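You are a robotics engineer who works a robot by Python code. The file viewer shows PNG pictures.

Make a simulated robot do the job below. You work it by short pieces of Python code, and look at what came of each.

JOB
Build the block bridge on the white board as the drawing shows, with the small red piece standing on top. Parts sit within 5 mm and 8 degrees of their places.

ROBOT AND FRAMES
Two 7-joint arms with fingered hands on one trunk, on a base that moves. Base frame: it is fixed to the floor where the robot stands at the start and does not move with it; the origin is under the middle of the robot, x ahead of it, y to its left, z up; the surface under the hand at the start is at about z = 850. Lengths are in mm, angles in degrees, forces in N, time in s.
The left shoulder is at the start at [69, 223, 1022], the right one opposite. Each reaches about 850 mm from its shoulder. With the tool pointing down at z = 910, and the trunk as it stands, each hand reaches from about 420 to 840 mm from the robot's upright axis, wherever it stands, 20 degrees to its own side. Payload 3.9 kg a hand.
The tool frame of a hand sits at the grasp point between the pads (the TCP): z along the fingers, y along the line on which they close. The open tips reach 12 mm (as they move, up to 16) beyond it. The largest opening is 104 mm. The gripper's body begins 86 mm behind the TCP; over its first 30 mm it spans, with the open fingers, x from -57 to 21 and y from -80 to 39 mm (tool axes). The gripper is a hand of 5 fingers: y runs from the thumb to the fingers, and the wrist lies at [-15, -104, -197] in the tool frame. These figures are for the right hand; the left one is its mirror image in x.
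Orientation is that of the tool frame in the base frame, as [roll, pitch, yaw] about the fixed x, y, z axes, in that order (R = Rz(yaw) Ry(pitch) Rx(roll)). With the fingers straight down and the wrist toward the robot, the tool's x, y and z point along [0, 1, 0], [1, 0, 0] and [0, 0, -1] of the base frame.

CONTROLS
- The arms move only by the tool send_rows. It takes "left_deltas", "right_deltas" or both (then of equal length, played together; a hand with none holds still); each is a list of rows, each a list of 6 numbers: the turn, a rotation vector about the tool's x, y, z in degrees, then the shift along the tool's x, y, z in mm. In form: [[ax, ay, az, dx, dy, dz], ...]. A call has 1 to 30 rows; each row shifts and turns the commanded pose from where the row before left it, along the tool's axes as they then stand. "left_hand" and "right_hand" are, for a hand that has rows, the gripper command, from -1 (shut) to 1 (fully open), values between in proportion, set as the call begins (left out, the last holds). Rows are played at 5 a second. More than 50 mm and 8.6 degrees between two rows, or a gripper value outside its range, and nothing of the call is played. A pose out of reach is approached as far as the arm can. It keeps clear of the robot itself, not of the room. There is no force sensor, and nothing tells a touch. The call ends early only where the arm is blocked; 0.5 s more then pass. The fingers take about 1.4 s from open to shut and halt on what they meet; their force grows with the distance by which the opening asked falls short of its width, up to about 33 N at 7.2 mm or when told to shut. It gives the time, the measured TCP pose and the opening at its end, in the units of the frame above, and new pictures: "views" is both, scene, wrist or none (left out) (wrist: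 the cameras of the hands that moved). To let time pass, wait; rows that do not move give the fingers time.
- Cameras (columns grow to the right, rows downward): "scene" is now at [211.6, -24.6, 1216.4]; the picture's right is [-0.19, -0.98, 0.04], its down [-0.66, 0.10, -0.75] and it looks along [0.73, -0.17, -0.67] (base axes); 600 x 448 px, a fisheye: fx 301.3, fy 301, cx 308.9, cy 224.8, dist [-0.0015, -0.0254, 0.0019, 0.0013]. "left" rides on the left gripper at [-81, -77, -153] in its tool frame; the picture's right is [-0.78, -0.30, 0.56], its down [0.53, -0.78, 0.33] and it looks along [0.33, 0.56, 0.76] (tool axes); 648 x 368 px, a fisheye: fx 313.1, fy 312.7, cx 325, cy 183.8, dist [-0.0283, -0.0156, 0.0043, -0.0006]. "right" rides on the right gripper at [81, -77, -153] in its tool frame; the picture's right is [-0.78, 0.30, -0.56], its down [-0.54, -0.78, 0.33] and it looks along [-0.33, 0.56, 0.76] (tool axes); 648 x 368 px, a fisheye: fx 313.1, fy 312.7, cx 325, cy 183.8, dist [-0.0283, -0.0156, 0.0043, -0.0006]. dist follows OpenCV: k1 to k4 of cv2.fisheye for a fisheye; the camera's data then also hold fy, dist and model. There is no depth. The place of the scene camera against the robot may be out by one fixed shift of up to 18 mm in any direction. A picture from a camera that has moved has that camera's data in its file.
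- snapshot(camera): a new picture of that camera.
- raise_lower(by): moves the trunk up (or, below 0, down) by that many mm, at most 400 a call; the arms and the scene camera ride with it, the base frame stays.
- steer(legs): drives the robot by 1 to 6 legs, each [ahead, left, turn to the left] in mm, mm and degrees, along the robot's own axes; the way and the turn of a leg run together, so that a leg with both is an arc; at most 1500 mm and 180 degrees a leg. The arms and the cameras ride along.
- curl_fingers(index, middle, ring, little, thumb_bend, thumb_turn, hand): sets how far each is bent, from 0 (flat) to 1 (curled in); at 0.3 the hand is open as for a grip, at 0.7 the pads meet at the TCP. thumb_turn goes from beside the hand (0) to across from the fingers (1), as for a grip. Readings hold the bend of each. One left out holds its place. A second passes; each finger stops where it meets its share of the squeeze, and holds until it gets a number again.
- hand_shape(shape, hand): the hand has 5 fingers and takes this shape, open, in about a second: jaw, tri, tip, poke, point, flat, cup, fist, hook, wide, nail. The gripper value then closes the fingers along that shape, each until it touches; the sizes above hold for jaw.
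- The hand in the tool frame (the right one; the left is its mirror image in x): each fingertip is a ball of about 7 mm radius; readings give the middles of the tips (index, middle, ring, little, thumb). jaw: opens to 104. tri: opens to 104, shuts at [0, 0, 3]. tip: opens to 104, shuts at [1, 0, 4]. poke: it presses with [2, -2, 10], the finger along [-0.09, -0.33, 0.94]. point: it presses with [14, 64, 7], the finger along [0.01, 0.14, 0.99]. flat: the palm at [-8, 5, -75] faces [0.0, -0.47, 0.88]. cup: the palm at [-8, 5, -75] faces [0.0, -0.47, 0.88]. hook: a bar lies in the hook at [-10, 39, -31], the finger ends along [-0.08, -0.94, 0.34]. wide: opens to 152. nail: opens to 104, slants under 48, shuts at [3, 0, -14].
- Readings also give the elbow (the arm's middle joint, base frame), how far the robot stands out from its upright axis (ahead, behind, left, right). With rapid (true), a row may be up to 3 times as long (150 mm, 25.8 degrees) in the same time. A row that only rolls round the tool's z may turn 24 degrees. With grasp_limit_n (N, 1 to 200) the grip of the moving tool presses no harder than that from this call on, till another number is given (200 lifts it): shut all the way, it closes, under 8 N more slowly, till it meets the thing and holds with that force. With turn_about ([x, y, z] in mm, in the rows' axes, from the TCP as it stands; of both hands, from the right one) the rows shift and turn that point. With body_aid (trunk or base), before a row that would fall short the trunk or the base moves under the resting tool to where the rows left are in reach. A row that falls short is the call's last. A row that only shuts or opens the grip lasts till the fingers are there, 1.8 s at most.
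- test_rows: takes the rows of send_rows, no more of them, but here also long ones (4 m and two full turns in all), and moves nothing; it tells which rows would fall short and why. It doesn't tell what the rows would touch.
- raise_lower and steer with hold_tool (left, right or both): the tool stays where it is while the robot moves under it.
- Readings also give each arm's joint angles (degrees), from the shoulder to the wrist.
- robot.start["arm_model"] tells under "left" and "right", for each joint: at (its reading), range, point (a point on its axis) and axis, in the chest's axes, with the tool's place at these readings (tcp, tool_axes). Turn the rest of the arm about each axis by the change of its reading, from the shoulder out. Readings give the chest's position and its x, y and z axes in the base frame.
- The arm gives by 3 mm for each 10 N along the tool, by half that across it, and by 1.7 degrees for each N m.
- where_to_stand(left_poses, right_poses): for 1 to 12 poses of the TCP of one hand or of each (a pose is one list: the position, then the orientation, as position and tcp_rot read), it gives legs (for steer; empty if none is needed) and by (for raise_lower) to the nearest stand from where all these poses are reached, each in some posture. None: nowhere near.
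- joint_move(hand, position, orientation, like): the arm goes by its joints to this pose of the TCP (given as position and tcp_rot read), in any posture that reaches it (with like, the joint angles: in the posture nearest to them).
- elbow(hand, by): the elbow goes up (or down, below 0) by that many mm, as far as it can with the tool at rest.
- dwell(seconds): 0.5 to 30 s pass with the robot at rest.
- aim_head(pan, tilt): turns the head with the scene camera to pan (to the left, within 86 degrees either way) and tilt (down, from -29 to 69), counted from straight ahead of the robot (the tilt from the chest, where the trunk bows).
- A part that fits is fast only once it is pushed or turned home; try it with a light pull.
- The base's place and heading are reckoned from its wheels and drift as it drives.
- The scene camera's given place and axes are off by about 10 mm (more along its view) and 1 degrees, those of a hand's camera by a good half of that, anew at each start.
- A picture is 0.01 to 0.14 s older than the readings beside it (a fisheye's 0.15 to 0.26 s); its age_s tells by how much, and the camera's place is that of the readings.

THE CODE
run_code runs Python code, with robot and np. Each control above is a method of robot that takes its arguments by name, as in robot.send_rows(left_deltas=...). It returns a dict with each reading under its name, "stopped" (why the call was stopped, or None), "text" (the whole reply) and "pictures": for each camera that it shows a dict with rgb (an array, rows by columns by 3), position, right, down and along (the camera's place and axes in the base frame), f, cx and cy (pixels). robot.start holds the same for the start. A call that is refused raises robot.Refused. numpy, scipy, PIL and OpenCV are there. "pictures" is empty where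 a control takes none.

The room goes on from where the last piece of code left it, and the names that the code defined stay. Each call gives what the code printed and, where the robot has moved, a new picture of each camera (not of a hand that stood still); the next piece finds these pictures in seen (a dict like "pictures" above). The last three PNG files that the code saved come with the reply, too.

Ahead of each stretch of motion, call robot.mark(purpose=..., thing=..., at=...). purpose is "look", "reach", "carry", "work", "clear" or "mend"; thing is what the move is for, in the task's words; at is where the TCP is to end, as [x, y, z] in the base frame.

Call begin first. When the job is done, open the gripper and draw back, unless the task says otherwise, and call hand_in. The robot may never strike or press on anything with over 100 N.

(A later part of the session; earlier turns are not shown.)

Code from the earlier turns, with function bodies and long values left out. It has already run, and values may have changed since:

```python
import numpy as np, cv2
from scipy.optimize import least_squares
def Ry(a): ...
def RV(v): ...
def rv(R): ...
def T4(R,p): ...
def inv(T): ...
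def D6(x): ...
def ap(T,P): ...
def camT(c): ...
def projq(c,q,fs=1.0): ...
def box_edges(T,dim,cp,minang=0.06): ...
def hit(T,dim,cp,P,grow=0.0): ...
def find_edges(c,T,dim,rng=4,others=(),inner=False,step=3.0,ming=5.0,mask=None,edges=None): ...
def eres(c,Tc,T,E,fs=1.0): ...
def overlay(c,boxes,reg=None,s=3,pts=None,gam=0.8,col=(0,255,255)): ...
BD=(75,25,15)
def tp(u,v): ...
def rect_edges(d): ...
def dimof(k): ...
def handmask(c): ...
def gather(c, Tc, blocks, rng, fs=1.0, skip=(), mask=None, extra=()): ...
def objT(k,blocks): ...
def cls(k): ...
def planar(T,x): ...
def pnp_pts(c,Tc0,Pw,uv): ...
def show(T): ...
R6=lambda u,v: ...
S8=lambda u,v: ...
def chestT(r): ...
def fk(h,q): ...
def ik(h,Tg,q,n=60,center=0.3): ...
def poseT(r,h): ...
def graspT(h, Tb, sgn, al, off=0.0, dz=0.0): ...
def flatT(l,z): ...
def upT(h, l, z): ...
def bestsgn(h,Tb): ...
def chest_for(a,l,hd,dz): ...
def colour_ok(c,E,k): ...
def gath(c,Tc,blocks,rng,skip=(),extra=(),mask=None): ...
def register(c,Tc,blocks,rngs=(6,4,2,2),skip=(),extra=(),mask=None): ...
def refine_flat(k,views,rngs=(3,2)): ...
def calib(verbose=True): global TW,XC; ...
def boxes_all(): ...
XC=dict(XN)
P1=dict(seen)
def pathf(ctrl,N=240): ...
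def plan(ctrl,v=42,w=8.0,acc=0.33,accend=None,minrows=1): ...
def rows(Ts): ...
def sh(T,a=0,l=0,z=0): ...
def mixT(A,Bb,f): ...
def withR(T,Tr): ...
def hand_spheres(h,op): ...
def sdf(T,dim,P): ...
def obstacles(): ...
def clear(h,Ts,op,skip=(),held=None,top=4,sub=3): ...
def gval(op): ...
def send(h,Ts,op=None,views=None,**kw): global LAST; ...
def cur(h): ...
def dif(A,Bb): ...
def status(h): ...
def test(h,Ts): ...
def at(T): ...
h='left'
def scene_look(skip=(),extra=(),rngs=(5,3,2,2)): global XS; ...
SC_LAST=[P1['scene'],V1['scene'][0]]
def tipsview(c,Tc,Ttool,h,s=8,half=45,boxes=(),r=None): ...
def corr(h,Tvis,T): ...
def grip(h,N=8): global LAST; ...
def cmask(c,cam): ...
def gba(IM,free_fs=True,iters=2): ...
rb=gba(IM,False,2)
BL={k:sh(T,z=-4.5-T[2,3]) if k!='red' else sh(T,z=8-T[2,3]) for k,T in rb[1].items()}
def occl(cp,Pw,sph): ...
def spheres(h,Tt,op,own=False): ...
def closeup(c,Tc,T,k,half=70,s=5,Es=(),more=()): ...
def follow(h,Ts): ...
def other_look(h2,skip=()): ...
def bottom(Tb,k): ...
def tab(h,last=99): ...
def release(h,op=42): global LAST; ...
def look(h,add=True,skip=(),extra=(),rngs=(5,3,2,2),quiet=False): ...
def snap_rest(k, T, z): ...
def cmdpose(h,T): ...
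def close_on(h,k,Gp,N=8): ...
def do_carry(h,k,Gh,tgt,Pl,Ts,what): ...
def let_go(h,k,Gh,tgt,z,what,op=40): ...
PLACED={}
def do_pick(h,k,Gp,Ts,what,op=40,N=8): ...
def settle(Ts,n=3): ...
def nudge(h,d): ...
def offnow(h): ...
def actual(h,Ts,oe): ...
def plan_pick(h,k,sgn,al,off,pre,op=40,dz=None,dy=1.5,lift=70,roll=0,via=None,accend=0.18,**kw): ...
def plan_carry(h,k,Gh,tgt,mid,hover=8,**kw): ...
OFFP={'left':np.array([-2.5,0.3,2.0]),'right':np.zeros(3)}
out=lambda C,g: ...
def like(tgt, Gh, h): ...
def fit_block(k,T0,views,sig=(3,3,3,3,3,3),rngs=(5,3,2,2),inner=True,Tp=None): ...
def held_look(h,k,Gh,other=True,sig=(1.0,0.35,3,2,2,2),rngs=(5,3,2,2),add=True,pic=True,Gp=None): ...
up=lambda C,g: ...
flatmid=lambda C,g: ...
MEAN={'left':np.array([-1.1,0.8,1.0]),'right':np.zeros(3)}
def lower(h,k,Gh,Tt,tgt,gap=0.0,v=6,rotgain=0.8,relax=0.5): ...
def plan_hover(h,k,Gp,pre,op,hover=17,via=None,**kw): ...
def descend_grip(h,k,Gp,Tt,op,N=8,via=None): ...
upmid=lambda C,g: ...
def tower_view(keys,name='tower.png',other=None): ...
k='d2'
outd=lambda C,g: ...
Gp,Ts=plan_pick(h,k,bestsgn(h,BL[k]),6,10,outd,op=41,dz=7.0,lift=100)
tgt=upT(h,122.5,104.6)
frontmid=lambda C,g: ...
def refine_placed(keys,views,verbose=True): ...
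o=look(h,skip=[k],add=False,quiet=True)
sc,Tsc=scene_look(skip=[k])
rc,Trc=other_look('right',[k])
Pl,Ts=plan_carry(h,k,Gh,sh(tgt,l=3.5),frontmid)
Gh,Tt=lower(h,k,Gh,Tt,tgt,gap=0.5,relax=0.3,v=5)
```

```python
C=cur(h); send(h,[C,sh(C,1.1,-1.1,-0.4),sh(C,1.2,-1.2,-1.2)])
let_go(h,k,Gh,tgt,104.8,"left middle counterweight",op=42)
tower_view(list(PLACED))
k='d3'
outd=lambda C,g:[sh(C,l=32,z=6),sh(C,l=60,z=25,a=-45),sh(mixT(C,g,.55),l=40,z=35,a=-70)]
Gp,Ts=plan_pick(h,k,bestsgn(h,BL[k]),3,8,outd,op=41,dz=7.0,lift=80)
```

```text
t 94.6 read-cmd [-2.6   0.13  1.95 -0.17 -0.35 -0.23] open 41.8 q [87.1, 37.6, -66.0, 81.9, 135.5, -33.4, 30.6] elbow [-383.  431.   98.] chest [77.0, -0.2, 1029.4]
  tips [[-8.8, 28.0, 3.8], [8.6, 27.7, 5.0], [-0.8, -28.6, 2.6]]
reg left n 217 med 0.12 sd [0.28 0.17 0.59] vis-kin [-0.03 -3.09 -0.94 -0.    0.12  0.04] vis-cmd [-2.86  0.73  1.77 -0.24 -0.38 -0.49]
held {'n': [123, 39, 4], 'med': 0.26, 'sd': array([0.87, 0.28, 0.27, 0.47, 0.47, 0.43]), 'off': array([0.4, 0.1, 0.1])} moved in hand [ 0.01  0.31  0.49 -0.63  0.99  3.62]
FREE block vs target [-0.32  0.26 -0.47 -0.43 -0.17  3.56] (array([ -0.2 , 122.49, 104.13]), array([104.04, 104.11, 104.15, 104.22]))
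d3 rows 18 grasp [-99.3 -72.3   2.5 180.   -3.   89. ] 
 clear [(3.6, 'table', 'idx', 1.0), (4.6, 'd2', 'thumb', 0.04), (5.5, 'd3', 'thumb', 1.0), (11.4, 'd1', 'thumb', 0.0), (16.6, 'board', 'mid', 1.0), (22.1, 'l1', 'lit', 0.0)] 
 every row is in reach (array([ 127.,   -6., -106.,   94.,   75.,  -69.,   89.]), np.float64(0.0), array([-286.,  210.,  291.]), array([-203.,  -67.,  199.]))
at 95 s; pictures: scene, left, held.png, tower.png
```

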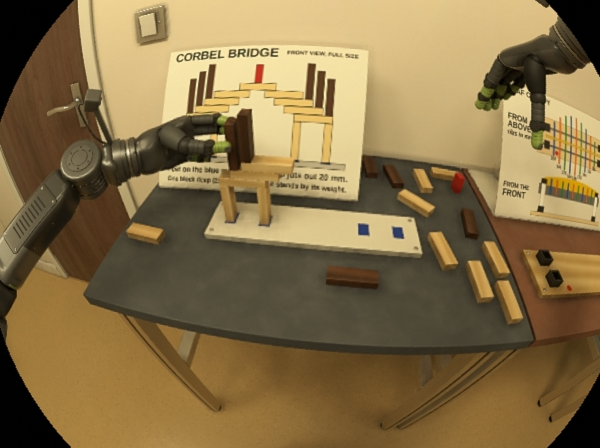

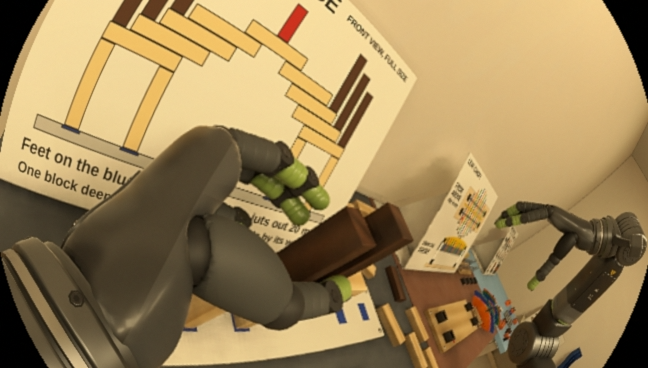

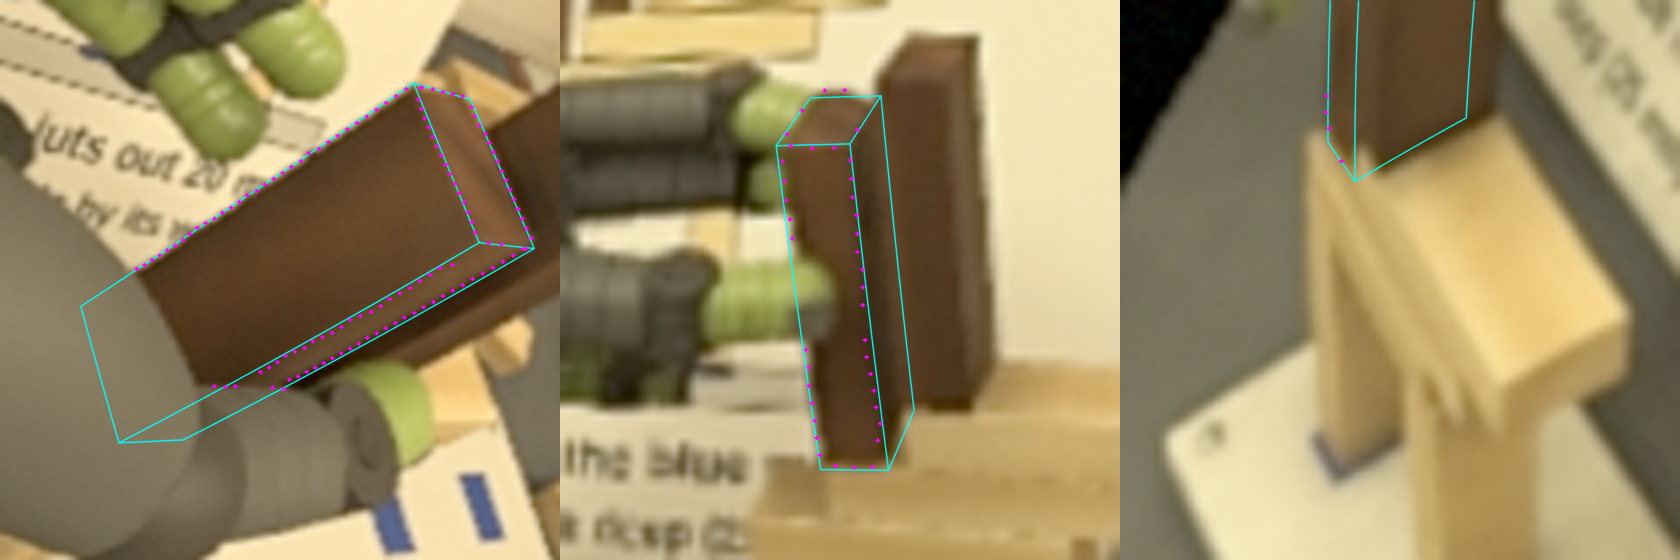

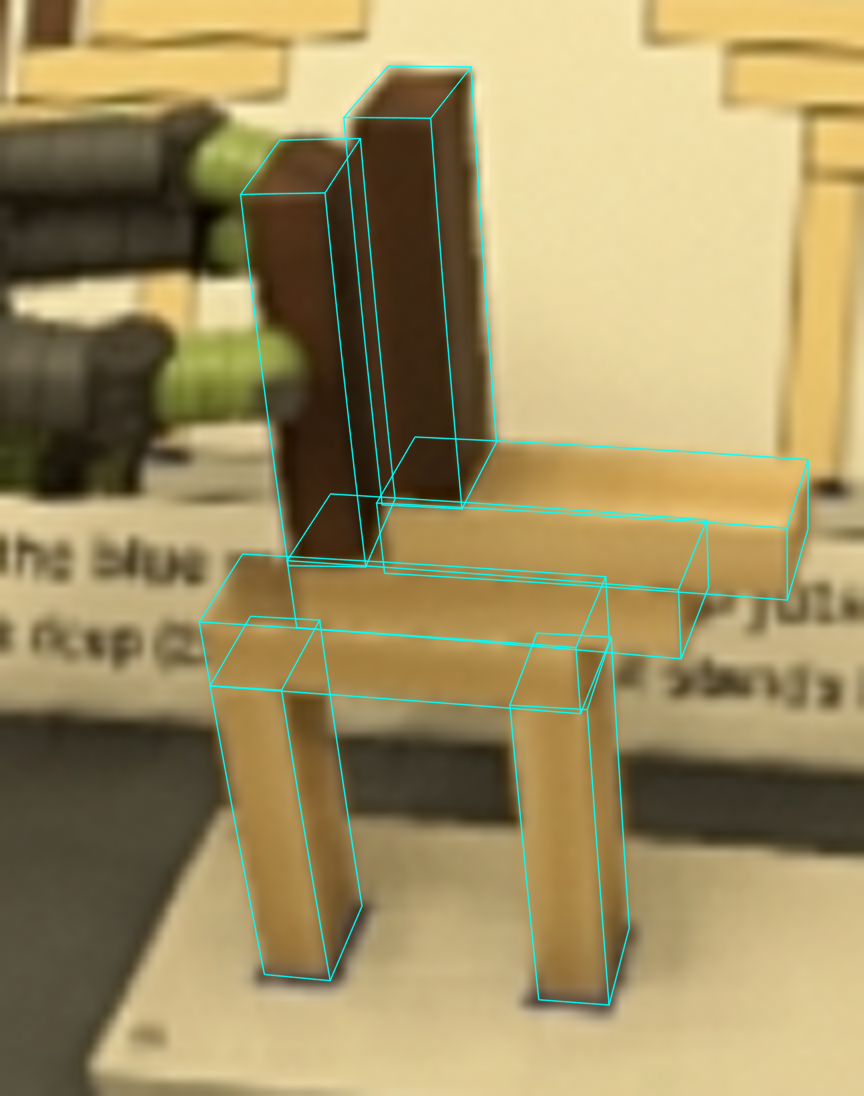

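```python
Gh=do_pick(h,k,Gp,Ts,"dark block for the left outer counterweight",op=41)
o=look(h,skip=[k],add=False,quiet=True); sc,Tsc=scene_look(skip=[k]); Tt=o['Tc']@inv(XC[h])
refine_placed(['d1','d2'],[(o['c'],o['Tc'],[spheres(h,Tt,25,True)]),(sc,Tsc,[spheres(h,Tt,25)])])
tgt=upT(h,142.5,89.6)
OFFP['left']=np.array([-2.8,0.3,2.0])
frontmid=lambda C,g:[sh(C,z=55,a=-5),sh(mixT(C,g,.3),z=65,l=40,a=-50),sh(mixT(C,g,.85),z=45,l=70,a=-45),sh(g,z=30,l=30),sh(g,z=18,l=6)]
Pl,Ts=plan_carry(h,k,Gh,sh(tgt,l=3.5),frontmid)
```

```text
read vs grasp [-0.06  0.58  0.82 -0.01 -0.3  -0.  ]
t 99.9 read-cmd [-0.94  1.51  2.02 -0.01 -0.3  -0.  ] open 23.2 q [121.9, -4.1, -100.3, 95.7, 70.5, -75.4, 87.6] elbow [-276.  225.  264.] chest [76.4, -2.3, 1026.4]
  tips [[-8.9, 18.1, 3.5], [8.7, 17.6, 2.7], [-0.1, -16.5, 3.2]]
reg left n 381 med 0.28 sd [0.23 0.21 0.14] vis-kin [-1.03 -0.5   0.43 -0.07 -0.   -0.09] vis-cmd [-2.87  1.56  2.56  0.02 -0.1  -0.15]
tool vs grasp [-1.87  0.56  1.26  0.02 -0.1  -0.15]
{'n': [97], 'med': 0.14, 'sd': array([0.35, 0.1 , 0.29, 0.15, 0.2 , 0.28]), 'off': array([0.])} block moved [ 0.24  0.39 -0.08  0.01  0.12  0.36] 
 in hand [  7.4   0.6   8.7 179.8   3.  179.5] tips on block [[16.7, 17.4, 4.4], [-0.8, 17.0, 6.2], [7.6, -17.2, 5.1]]
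d1 [86, 33] 0.2 shift [-0.1   0.23 -0.06  0.    0.    0.11] vs place [-1.66 -0.47  0.4   0.01  0.   -0.02]
d2 [22, 12] 0.08 shift [-0.12 -0.02 -0.13 -0.   -0.   -0.06] vs place [-0.44  0.25  0.07 -0.   -0.    3.5 ]
rows 17 place [ -0.7 154.3 135.  170.4  86.9  80.7] 
 clear [(7.6, 'd2', 'held', 1.0), (7.9, 'l1', 'held', 1.0), (8.2, 'l6', 'held', 1.0), (13.8, 'd2', 'idx', 1.0), (22.6, 'l4', 'held', 1.0), (24.5, 'table', 'held', 0.0), (27.8, 'l3', 'held', 1.0)] 
 at place [(17.4, 'd2', 'idx', 1.0), (26.0, 'l6', 'mid', 1.0), (31.5, 'l1', 'mid', 1.0)] 
 every row is in reach (array([ 77.,  35., -51.,  79., 128., -41.,  29.]), np.float64(0.0), array([-386.,  419.,   50.]), array([-103.,  351.,  135.]))
at 100 s; pictures: scene, left, grip.png
```

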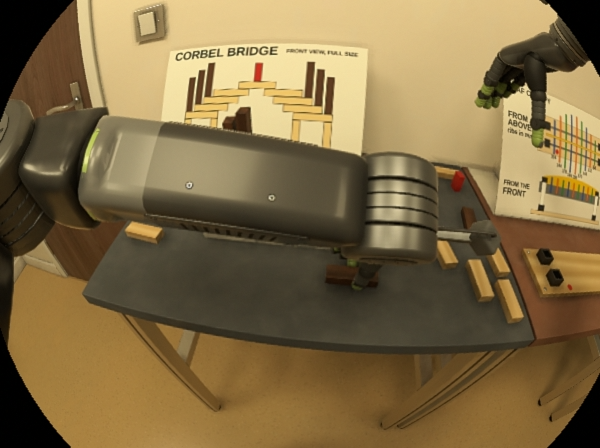

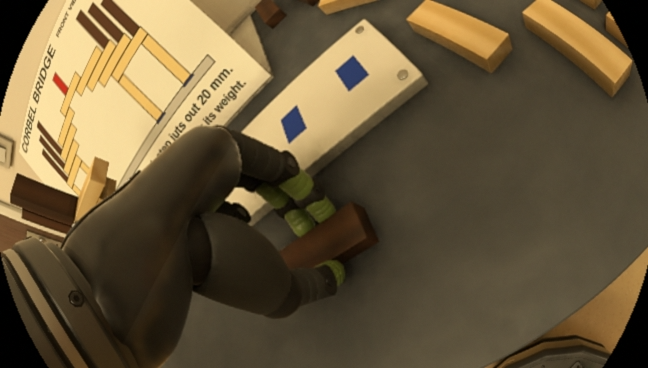

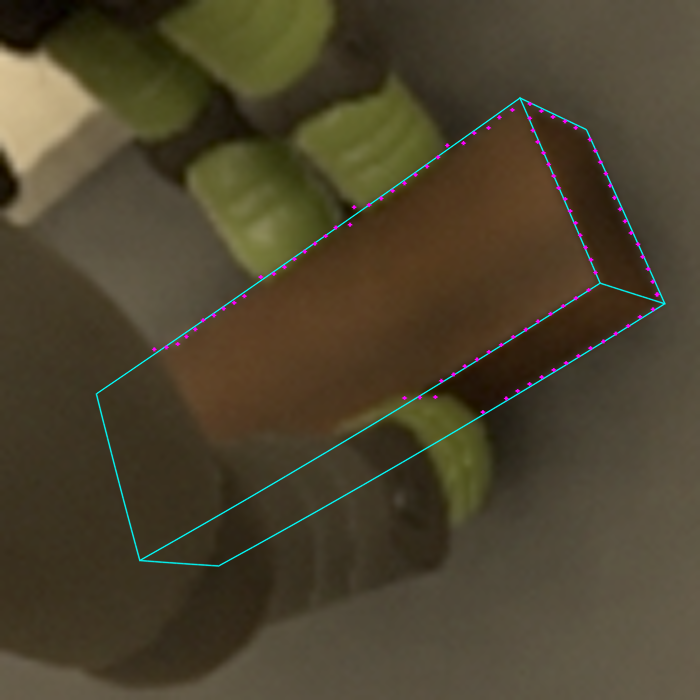

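```python
SCREF=(P1['scene'],rb[0][3])
def scene_look(skip=(),extra=(),rngs=(4,3,2,2)):
    c=robot.snapshot(camera='scene')['pictures']['scene']
    Tg=SCREF[1]@inv(camT(SCREF[0]))@camT(c)
    Tc,cov,n,med=register(c,Tg,BL,rngs,skip=skip,extra=extra)
    d=inv(Tc)@Tg; e=np.r_[rv(d[:3,:3]),d[:3,3]]; Ck=np.diag([.06**2]*3+[0.35**2]*3); Tc=Tc@D6(cov@np.linalg.solve(cov+Ck,e))
    SC_LAST[:]=[c,Tc]; return c,Tc
Gh,Tt=do_carry(h,k,Gh,tgt,Pl,Ts,"dark block upright on the left lintel"); print(show(Gh))
```

```text
t 104.1 read-cmd [-3.12 -0.73 -0.33 -0.09 -0.15 -0.16] open 22.8 q [77.4, 36.3, -53.0, 80.2, 130.7, -39.0, 27.8] elbow [-391.  427.   56.] chest [77.5, -0.8, 1029.6]
  tips [[-7.7, 17.8, 3.7], [8.8, 18.2, 3.2], [-0.3, -17.8, 2.4]]
reg left n 245 med 0.20 sd [0.38 0.2  0.77] vis-kin [-0.25 -3.73 -2.19  0.02  0.21  0.13] vis-cmd [-3.57 -1.94  0.78 -0.24 -0.08 -0.25]
held {'n': [101, 42, 3], 'med': 0.18, 'sd': array([0.72, 0.27, 0.28, 0.46, 0.52, 0.42]), 'off': array([0.4, 0.1, 0. ])} moved in hand [ 0.4   0.66  0.01 -0.05  0.09 -0.93]
block vs target [-0.39  1.88  6.83 -0.3   0.02 -1.19] (array([ -0.41, 144.19,  96.43]), array([96.39, 96.39, 96.46, 96.47]))
[  7.4   1.    8.1 178.8   3.1 179.4]
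at 104 s; pictures: scene, left, held.png
```

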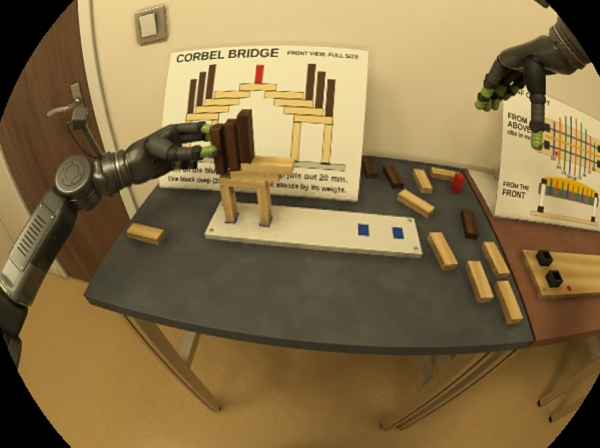

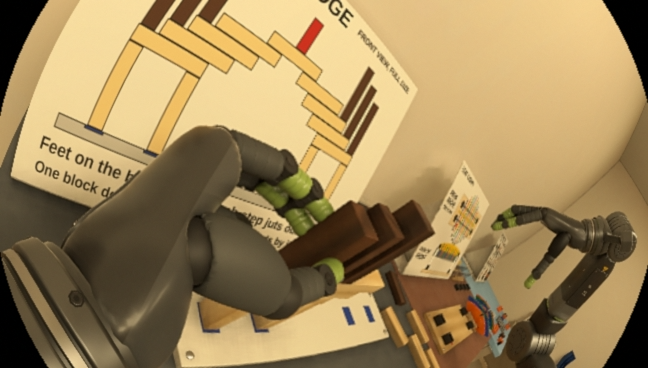

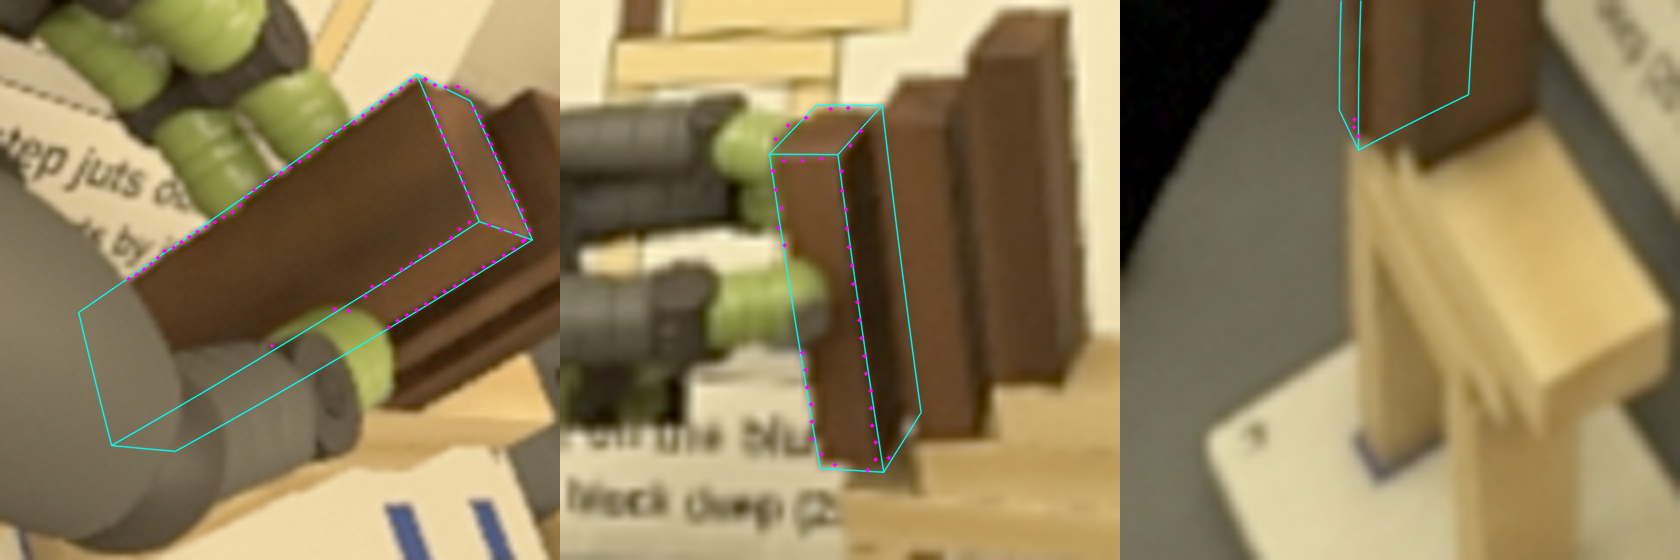

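```python
MEAN['left']=np.array([-3.2,0.0,1.5])
Gh,Tt=lower(h,k,Gh,Tt,tgt,gap=0.1,relax=0.4,v=5)
```

```text
t 105.8 read-cmd [-3.55 -1.02 -0.64  0.   -0.02 -0.4 ] open 22.8 q [76.9, 36.6, -53.5, 81.3, 129.7, -37.5, 28.3] elbow [-392.  424.   55.] chest [77.5, -0.8, 1029.6]
  tips [[-7.7, 17.8, 3.7], [8.8, 18.2, 3.2], [-0.3, -17.8, 2.4]]
reg left n 252 med 0.18 sd [0.34 0.18 0.68] vis-kin [ 0.16 -3.05 -0.69 -0.06  0.24  0.14] vis-cmd [-3.35 -1.8   0.28  0.07  0.06 -0.49]
held {'n': [100, 40, 3], 'med': 0.24, 'sd': array([0.75, 0.29, 0.31, 0.54, 0.53, 0.43]), 'off': array([0.5, 0.2, 0. ])} moved in hand [-0.22  0.45  0.16 -0.16  0.17 -0.07]
block vs target [-0.2  -0.15 -0.28  0.1   0.31 -0.54] (array([ -0.4 , 142.41,  89.32]), array([89.24, 89.26, 89.37, 89.4 ]))
at 106 s; pictures: scene, left, held.png
```

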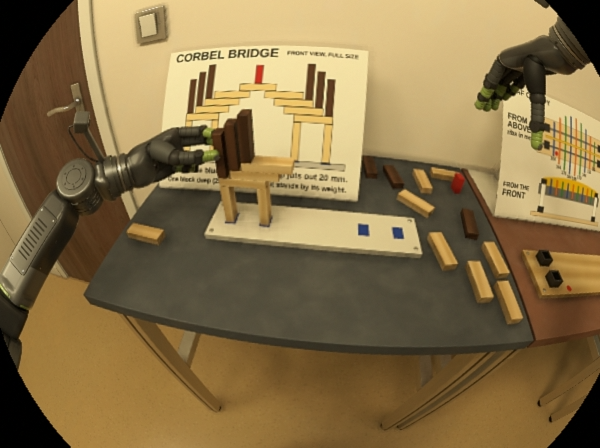

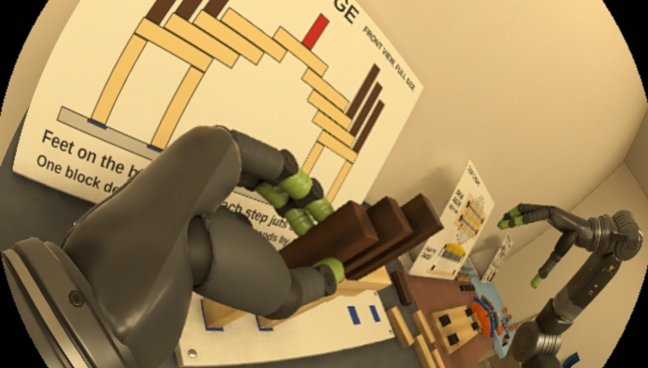

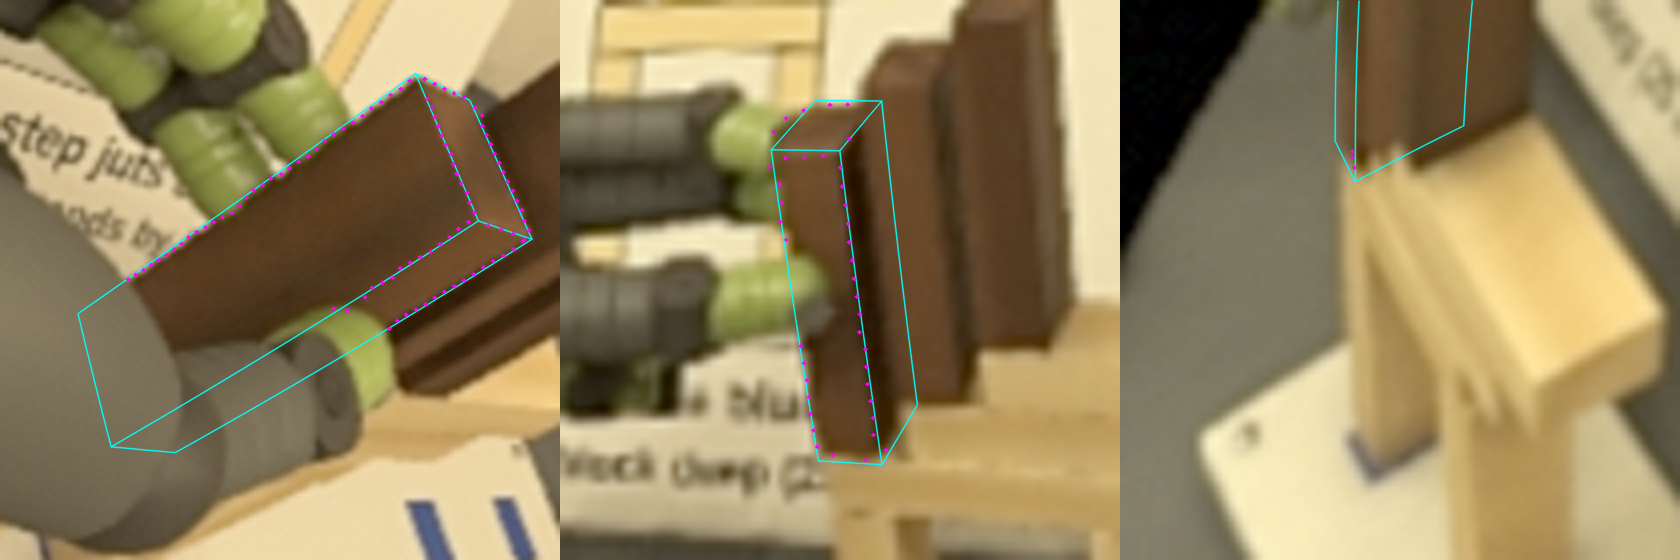

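```python
let_go(h,k,Gh,tgt,89.6,"left outer counterweight",op=42)
k='l2'
for al,off in [(0,20),(8,18),(12,15),(12,20),(15,20)]:
    Tb_=flatT(52.5,119.3); Pl_=graspT(h,Tb_,-1,al,off,7.3)
    print(al,off,clear(h,[sh(Pl_,z=90),Pl_],42,skip=[k],top=3))
Gp,Ts=plan_pick(h,k,bestsgn(h,BL[k]),12,18,lambda C,g:[sh(C,l=35,z=6),sh(mixT(C,g,.35),l=40,z=40)],op=41,dz=7.2,lift=80)
```

```text
t 107.6 read-cmd [-3.57 -0.92 -0.54  0.   -0.02 -0.4 ] open 42.6 q [76.9, 36.6, -53.5, 81.3, 129.7, -37.5, 28.3] elbow [-392.  424.   55.] chest [77.5, -0.8, 1029.6]
  tips [[-9.5, 27.9, 3.9], [7.4, 28.0, 3.9], [-0.2, -28.8, 3.3]]
reg left n 252 med 0.20 sd [0.41 0.2  0.8 ] vis-kin [-0.11 -2.33 -0.37 -0.06  0.23  0.15] vis-cmd [-3.52 -1.24  0.64  0.09  0.04 -0.5 ]
held {'n': [131, 41, 3], 'med': 0.15, 'sd': array([0.55, 0.28, 0.24, 0.47, 0.51, 0.41]), 'off': array([0.5, 0.1, 0. ])} moved in hand [-0.26 -0.58 -0.4  -0.02 -0.28  0.15]
FREE block vs target [-0.63 -0.17 -0.33  0.1   0.01 -0.4 ] (array([ -0.64, 142.39,  89.27]), array([89.25, 89.26, 89.28, 89.28]))
0 20 [(10.9, 'd1', 'lit', 1.0), (11.7, 'l3', 'thumb', 1.0), (26.5, 'l6', 'mid', 1.0)]
8 18 [(11.5, 'l3', 'thumb', 1.0), (15.9, 'd1', 'lit', 1.0), (26.7, 'l6', 'mid', 1.0)]
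12 15 [(11.5, 'l3', 'thumb', 1.0), (16.4, 'd1', 'lit', 1.0), (26.3, 'l6', 'mid', 1.0)]
12 20 [(11.7, 'l3', 'thumb', 1.0), (21.3, 'd1', 'lit', 1.0), (27.9, 'l6', 'mid', 1.0)]
15 20 [(11.7, 'l3', 'thumb', 1.0), (24.0, 'd1', 'lit', 1.0), (28.2, 'l6', 'mid', 1.0)]
l2 rows 18 grasp [-57.1 277.5   2.7 180.  -12.   83.6] 
 clear [(2.6, 'table', 'idx', 1.0), (5.5, 'l2', 'thumb', 1.0), (7.4, 'd3', 'thumb', 0.0), (13.9, 'd2', 'idx', 0.0), (22.9, 'l6', 'mid', 0.0), (29.1, 'l1', 'ring', 0.0)] 
 every row is in reach (array([107.,  43., -90., 101.,  63., -69.,  37.]), np.float64(0.0), array([-399.,  452.,  183.]), array([-163.,  262.,  197.]))
at 108 s; pictures: scene, left, held.png
```

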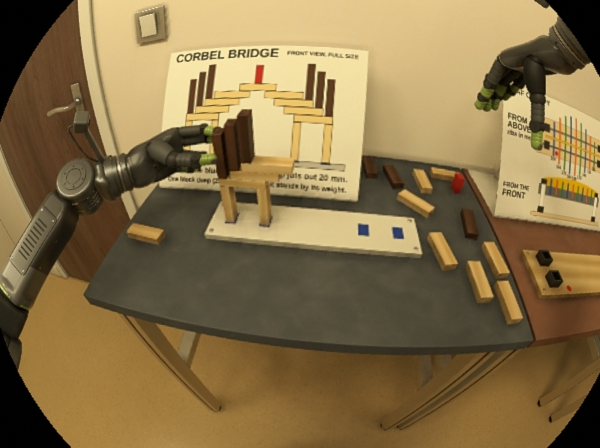

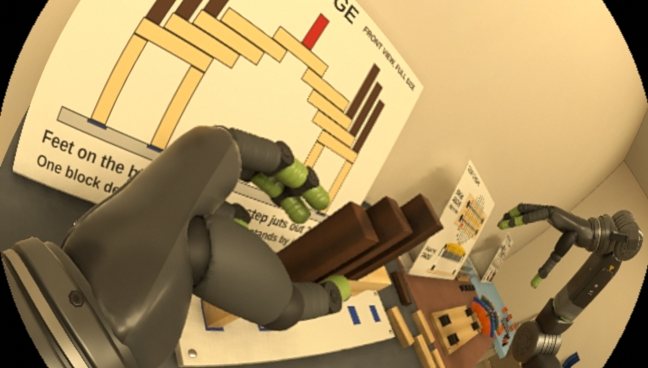

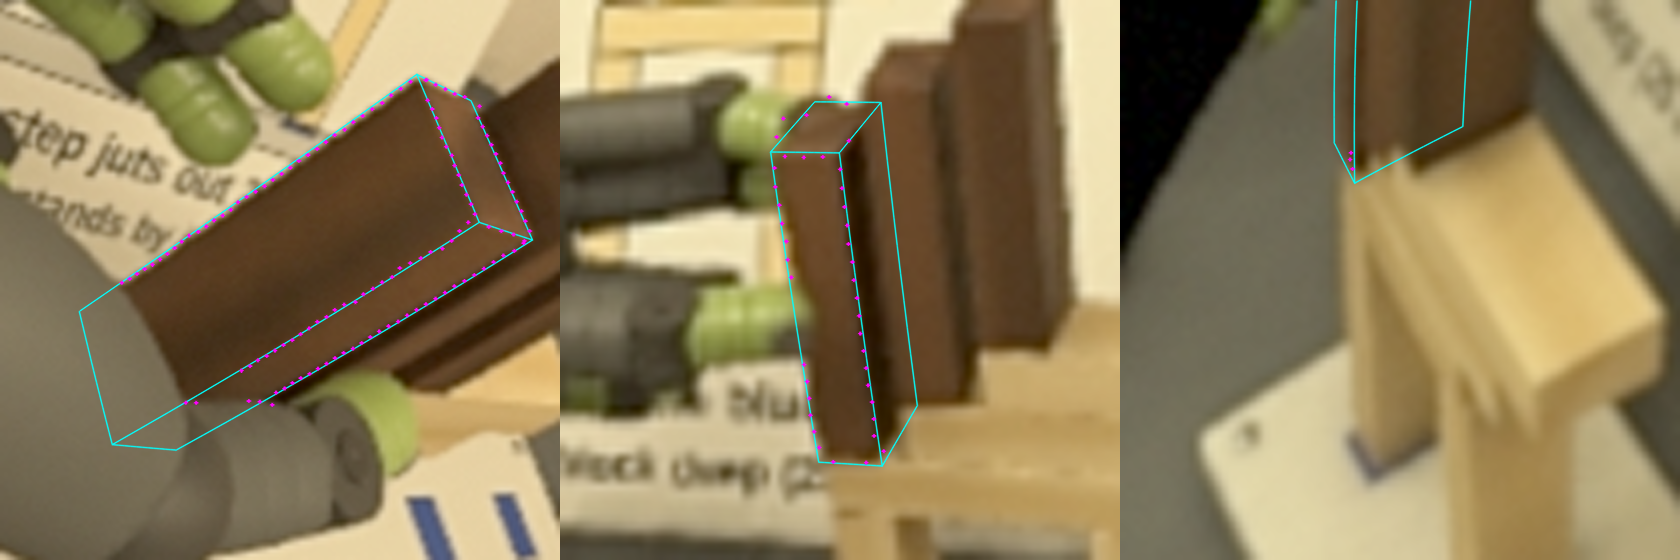

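```python
Gp,Ts=plan_pick(h,k,bestsgn(h,BL[k]),12,15,lambda C,g:[sh(C,l=35,z=6),sh(mixT(C,g,.35),l=40,z=40)],op=41,dz=7.3,lift=80)
Gh=do_pick(h,k,Gp,Ts,"light block for the third left step",op=41)
tgt=like(sh(flatT(52.5,119.2),a=-0.2),Gh,h)
OFFP['left']=np.array([-1.8,0.3,1.0]); MEAN['left']=np.array([-1.7,0.8,0.7])
l3mid=lambda C,g:[sh(C,z=60,a=-10),sh(mixT(C,g,.3),z=95,a=-70),sh(g,z=45,a=-100,l=30),sh(g,z=45,a=-25,l=-8),sh(g,z=25,l=-3)]
Pl,Ts=plan_carry(h,k,Gh,sh(tgt,l=-3),l3mid)
```

```text
l2 rows 18 grasp [-56.7 280.5   2.8 180.  -12.   83.6] 
 clear [(2.7, 'table', 'idx', 1.0), (5.5, 'l2', 'thumb', 1.0), (7.4, 'd3', 'thumb', 0.0), (13.9, 'd2', 'idx', 0.0), (22.9, 'l6', 'mid', 0.0), (29.1, 'l1', 'ring', 0.0)] 
 every row is in reach (array([107.,  43., -90., 101.,  63., -69.,  37.]), np.float64(0.0), array([-400.,  453.,  182.]), array([-162.,  265.,  198.]))
read vs grasp [-0.39 -0.39 -0.88 -0.22 -0.17 -0.11]
t 113.3 read-cmd [-1.35  0.1   0.52 -0.22 -0.17 -0.11] open 21.7 q [106.7, 44.1, -88.9, 101.8, 62.9, -69.7, 36.6] elbow [-403.  453.  177.] chest [76.3, 1.1, 1027.3]
  tips [[-8.4, 17.0, 3.9], [7.5, 17.3, 4.6], [0.1, -18.4, 2.6]]
reg left n 55 med 0.10 sd [1.18 2.54 1.47] vis-kin [-0.98  0.08  7.09  0.78  0.76 -0.33] vis-cmd [-2.28  1.26  1.11 -0.28 -0.16 -0.32]
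tool vs grasp [-1.28  0.26 -0.19 -0.28 -0.16 -0.32]
{'n': [77], 'med': 0.19, 'sd': array([0.38, 0.1 , 0.3 , 0.23, 0.23, 0.29]), 'off': array([0.])} block moved [-0.26  0.65 -0.16  0.06  0.26  0.11] 
 in hand [ 13.7  -0.6  10.3 179.5  11.7 179.6] tips on block [[23.1, 17.5, 1.9], [7.4, 17.9, 4.4], [14.7, -17.9, 4.6]]
rows 14 place [  0.3  34.  134.  179.5 -11.7  89.7] 
 clear [(7.5, 'd1', 'held', 1.0), (8.1, 'l3', 'held', 1.0), (13.6, 'l3', 'thumb', 1.0), (19.7, 'd1', 'lit', 1.0), (22.8, 'l6', 'held', 1.0), (23.8, 'table', 'held', 0.0), (26.7, 'table', 'idx', 0.0)] 
 at place [(10.3, 'l3', 'thumb', 1.0), (19.7, 'd1', 'lit', 0.0), (27.1, 'l6', 'mid', 1.0)] 
 every row is in reach (array([125.,  -1., -89.,  69.,  75., -84.,  50.]), np.float64(0.0), array([-290.,  243.,  284.]), array([-104.,    9.,  336.]))
at 113 s; pictures: scene, left, grip.png
```

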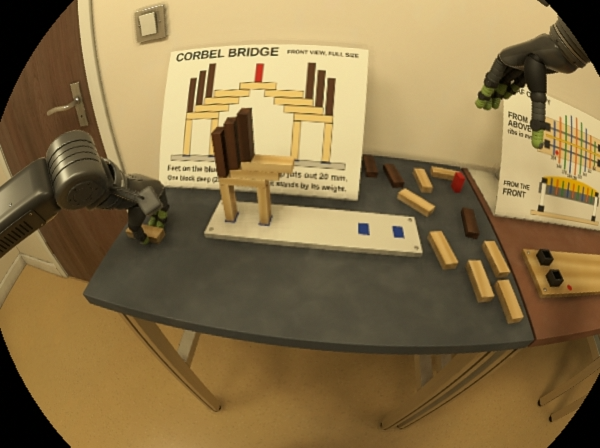

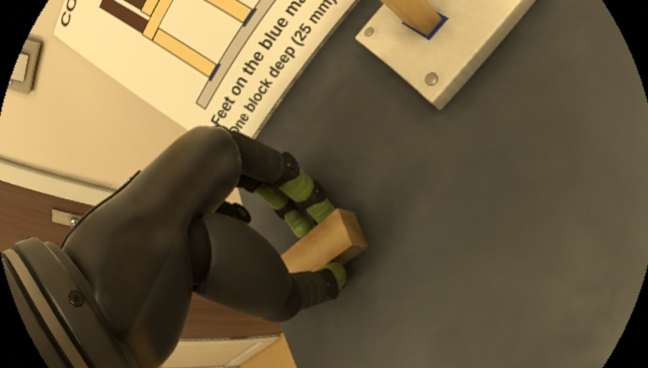

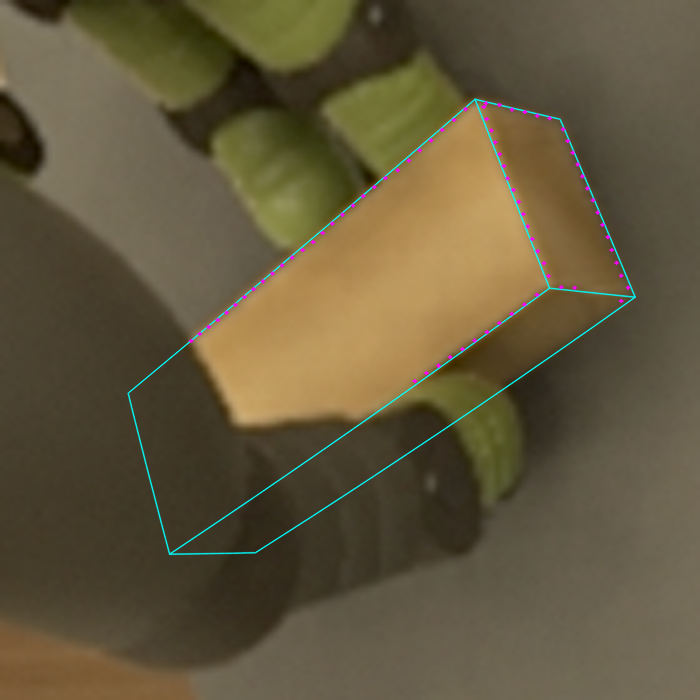

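```python
def profile(h,Ts,op,skip=(),held=None,oe=None):
    Ta=actual(h,Ts,OFFP[h] if oe is None else oe)
    print([ (lambda r:'%.0f%s'%(r[0],r[1]))(clear(h,[T,T],op,skip=skip,held=held,top=1,sub=1)[0]) for T in Ta])
profile(h,Ts,25,[k,'table'],(Gh,BD))
print([T[:3,3].round().tolist() for T in Ts])
```

```text
['78board', '78board', '76board', '79board', '70d3', '57d3', '47d3', '47d2', '40d1', '34d1', '28d1', '9d1', '10d1', '8d1', '8d1']
[[-56.0, 279.0, 1.0], [-57.0, 279.0, 9.0], [-61.0, 277.0, 28.0], [-70.0, 267.0, 58.0], [-82.0, 245.0, 89.0], [-92.0, 215.0, 115.0], [-99.0, 181.0, 135.0], [-101.0, 144.0, 152.0], [-96.0, 106.0, 164.0], [-81.0, 70.0, 173.0], [-52.0, 43.0, 176.0], [-23.0, 32.0, 171.0], [-4.0, 31.0, 159.0], [2.0, 33.0, 146.0], [2.0, 34.0, 141.0]]
at 113 s; pictures: none, as the robot has not moved
```

```python
l3mid=lambda C,g:[sh(C,z=60,a=-10),sh(mixT(C,g,.35),z=90,a=-65),sh(g,z=45,a=-105,l=-5),sh(g,z=42,a=-15,l=-22),sh(g,z=24,l=-8)]
Pl,Ts=plan_carry(h,k,Gh,sh(tgt,l=-3),l3mid,accend=0.15)
profile(h,Ts,25,[k,'table'],(Gh,BD))
Gh,Tt=do_carry(h,k,Gh,tgt,Pl,Ts,"third left step"); print(show(Gh))
```

```text
rows 16 place [  0.3  34.  134.  179.5 -11.7  89.7] 
 clear [(7.5, 'd1', 'held', 1.0), (8.1, 'l3', 'held', 1.0), (13.6, 'l3', 'thumb', 1.0), (19.7, 'd1', 'lit', 1.0), (22.7, 'table', 'held', 0.0), (22.8, 'l6', 'held', 1.0), (25.6, 'table', 'idx', 0.0)] 
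 at place [(10.3, 'l3', 'thumb', 1.0), (19.7, 'd1', 'lit', 0.0), (27.1, 'l6', 'mid', 1.0)] 
 every row is in reach (array([125.,  -1., -90.,  69.,  75., -84.,  50.]), np.float64(0.0), array([-290.,  243.,  286.]), array([-104.,    9.,  336.]))
['78board', '78board', '76board', '77board', '66d3', '52d3', '41d3', '44d2', '42d1', '44d1', '47d1', '32d1', '23d1', '19d1', '13d1', '9d1', '8d1']
t 117.2 read-cmd [-2.11 -0.03 -0.26  0.09 -0.23 -0.33] open 18.3 q [123.3, 0.8, -85.8, 71.1, 72.0, -86.8, 50.1] elbow [-287.  248.  277.] chest [77.2, -2.0, 1026.4]
  tips [[-8.4, 17.0, 3.9], [8.3, 15.4, 4.5], [0.1, -18.4, 2.6]]
reg left n 367 med 0.18 sd [0.37 0.26 0.22] vis-kin [-1.1  -0.04 -1.18 -0.05 -0.03 -0.05] vis-cmd [-2.98  1.45  0.04  0.03 -0.02 -0.41]
held {'n': [82, 50, 8], 'med': 0.2, 'sd': array([0.6 , 0.31, 0.36, 0.48, 0.62, 0.55]), 'off': array([0.6, 0.3, 0.1])} moved in hand [-0.72 -0.95  0.44 -0.28  0.6   2.1 ]
block vs target [-1.79 -2.8   7.49 -0.25  0.58  1.69] (array([ -2.06,  49.67, 126.69]), array([126.4 , 126.65, 126.72, 126.97]))
[ 12.8  -1.3   9.6 178.4  11.9 177.4]
at 117 s; pictures: scene, left, held.png
```

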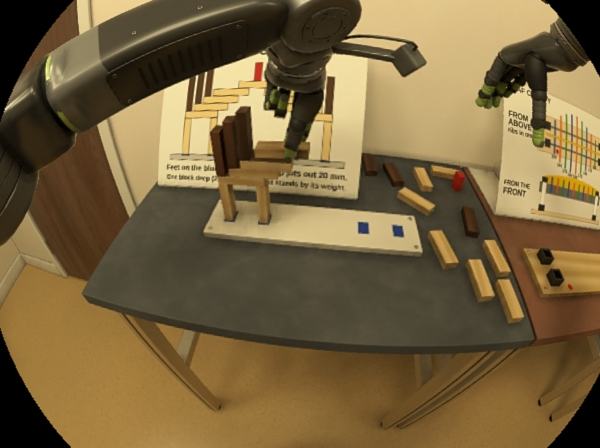

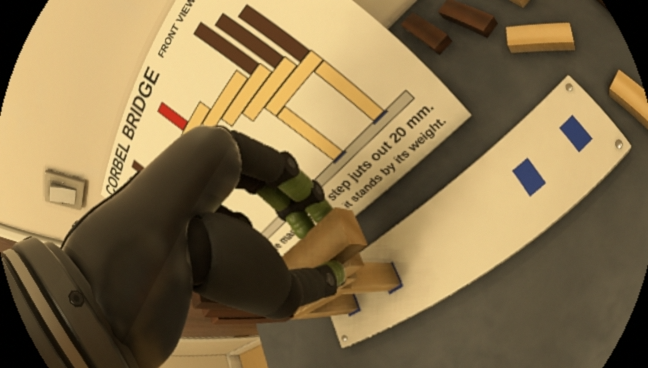

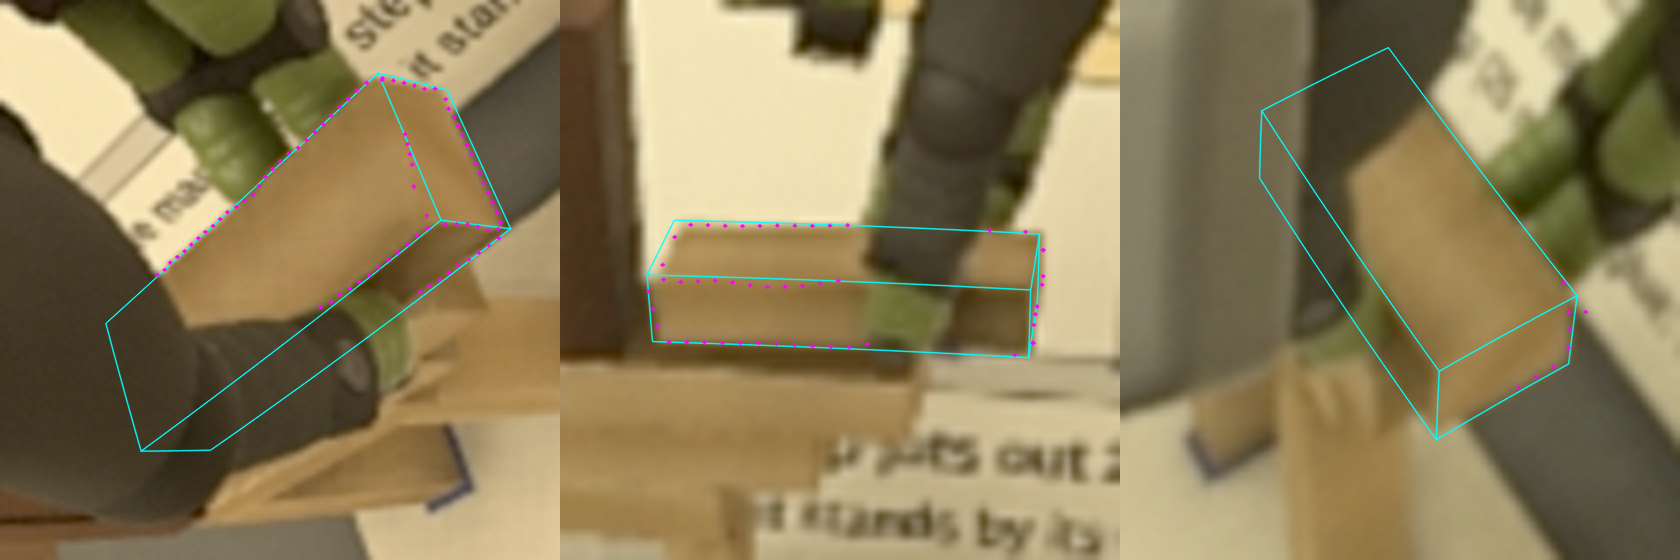

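```python
Gh,Tt=lower(h,k,Gh,Tt,sh(tgt,l=0.4),gap=0.5,relax=0.3,v=5)
```

```text
t 118.9 read-cmd [-1.93 -1.29  0.87 -0.02 -0.06 -0.04] open 18.8 q [122.4, 1.7, -86.1, 72.5, 71.1, -85.7, 49.9] elbow [-285.  255.  273.] chest [77.1, -2.0, 1026.4]
  tips [[-8.4, 17.0, 3.9], [8.3, 15.4, 4.5], [0.1, -18.4, 2.6]]
reg left n 375 med 0.17 sd [0.39 0.25 0.2 ] vis-kin [-0.03  0.57  0.13  0.02  0.03 -0.12] vis-cmd [-2.28  0.6  -0.29 -0.08  0.06 -0.07]
held {'n': [84, 52, 12], 'med': 0.2, 'sd': array([0.62, 0.31, 0.36, 0.44, 0.59, 0.56]), 'off': array([0.3, 0.2, 0.1])} moved in hand [-0.17 -0.1   0.5   0.15  0.11 -0.56]
block vs target [ 0.05 -0.77  0.64 -0.01  0.3   0.11] (array([ -0.19,  52.13, 119.84]), array([119.77, 119.78, 119.9 , 119.91]))
at 119 s; pictures: scene, left, held.png
```

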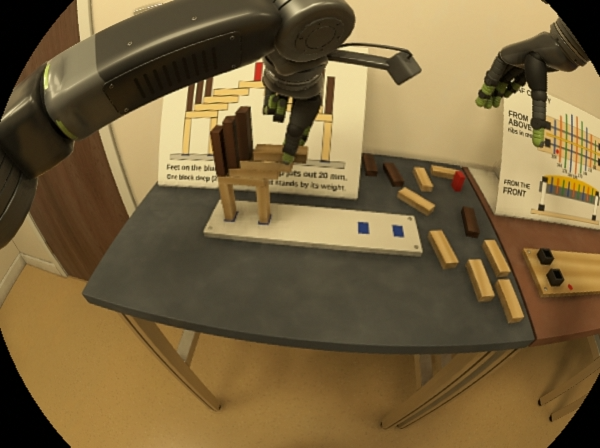

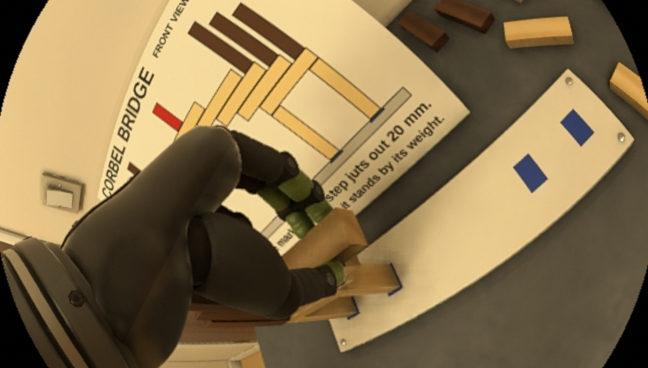

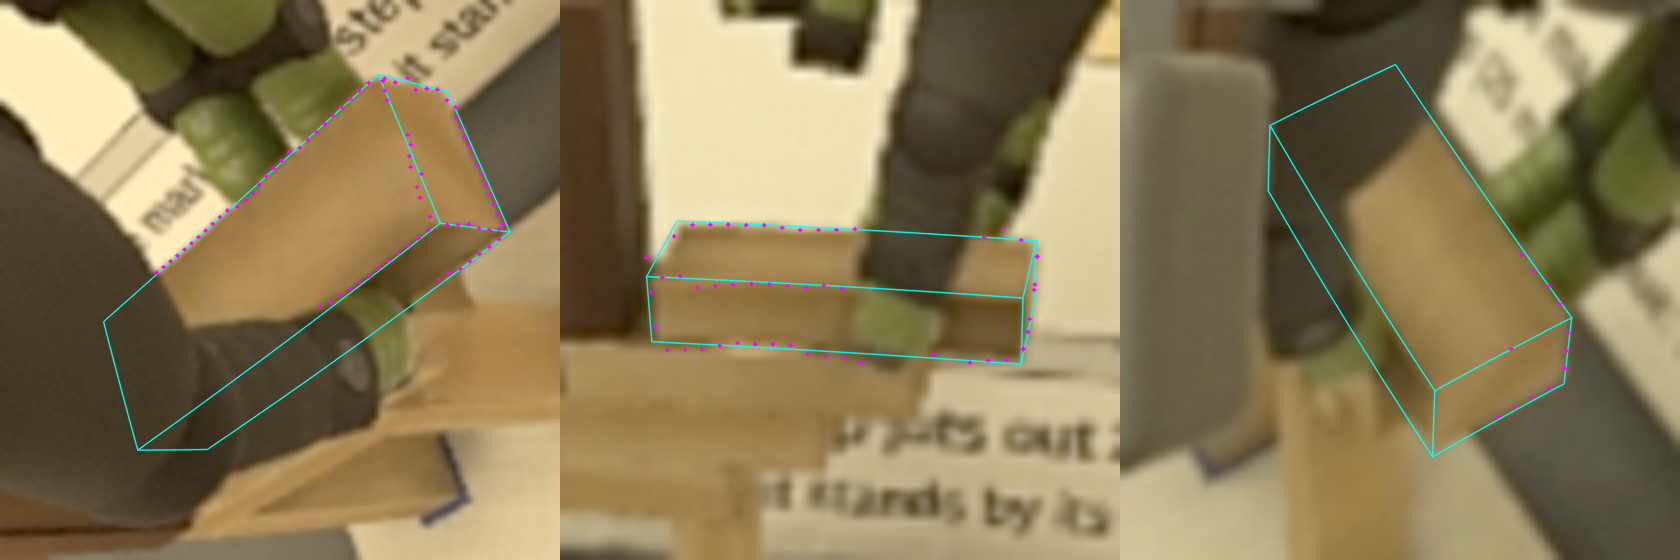

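```python
let_go(h,k,Gh,tgt,119.2,"third left step",op=42)
C=cur(h); R0=graspT(h,flatT(0,0),-1,0)[:3,:3]
pts=np.array([(0,-142,0),(0,-142,170),(0,-100,195),(0,0,195),(0,-82,0),(0,0,135)],float)
def park(x): return T4(RV(x)@R0,[-170,190,215])
def f(x):
    Tc=park(x)@XC[h]; return np.r_[(projq(P1['left'],ap(inv(Tc),np.array([0,-75,100.])))-[470,165])/30,x/25]
x=least_squares(f,np.zeros(3)).x; PK=park(x); print(x,show(PK),projq(P1['left'],ap(inv(PK@XC[h]),pts)).round())
Ts=plan([C,sh(C,z=30,l=-4),sh(C,z=70,a=-40,l=-8),sh(mixT(C,PK,.5),a=-75,z=45,l=-25),PK])
profile(h,Ts,42); print(test(h,Ts),follow(h,Ts))
```

```text
t 120.6 read-cmd [-2.   -1.41  0.87 -0.12 -0.06 -0.04] open 43.2 q [122.4, 1.7, -86.1, 72.5, 71.1, -85.7, 49.9] elbow [-285.  255.  273.] chest [77.1, -1.9, 1026.4]
  tips [[-8.7, 27.8, 4.2], [8.7, 27.9, 3.6], [0.5, -29.5, 3.5]]
reg left n 372 med 0.18 sd [0.41 0.25 0.2 ] vis-kin [ 0.02  0.65  0.11 -0.    0.05 -0.12] vis-cmd [-2.32  0.66 -0.23 -0.11  0.07 -0.08]
held {'n': [103, 46, 15], 'med': 0.14, 'sd': array([0.52, 0.31, 0.32, 0.41, 0.53, 0.51]), 'off': array([0.5, 0.2, 0.1])} moved in hand [-0.04 -0.01 -0.82  0.17 -0.07  0.18]
FREE block vs target [-0.03 -0.31 -0.11  0.14  0.23  0.28] (array([ -0.26,  52.2 , 119.09]), array([118.95, 119.05, 119.13, 119.23]))
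[-31.7  -17.94  -5.51] [-170.   190.   215.   158.5   30.1   78.4] [[497. 191.]
 [512. 102.]
 [494.  90.]
 [437. 103.]
 [472. 202.]
 [436. 144.]]
['6l2', '7l2', '15l2', '33d1', '37d1', '51d1', '76d1', '97d1', '115d1', '127d2', '135d3', '139d3', '140d3']
every row is in reach (array([107.,  62., -58., 122.,  90., -59.,  56.]), np.float64(0.0), array([-500.,  497.,  181.]), array([-319.,  308.,  333.]))
at 121 s; pictures: scene, left, held.png
```

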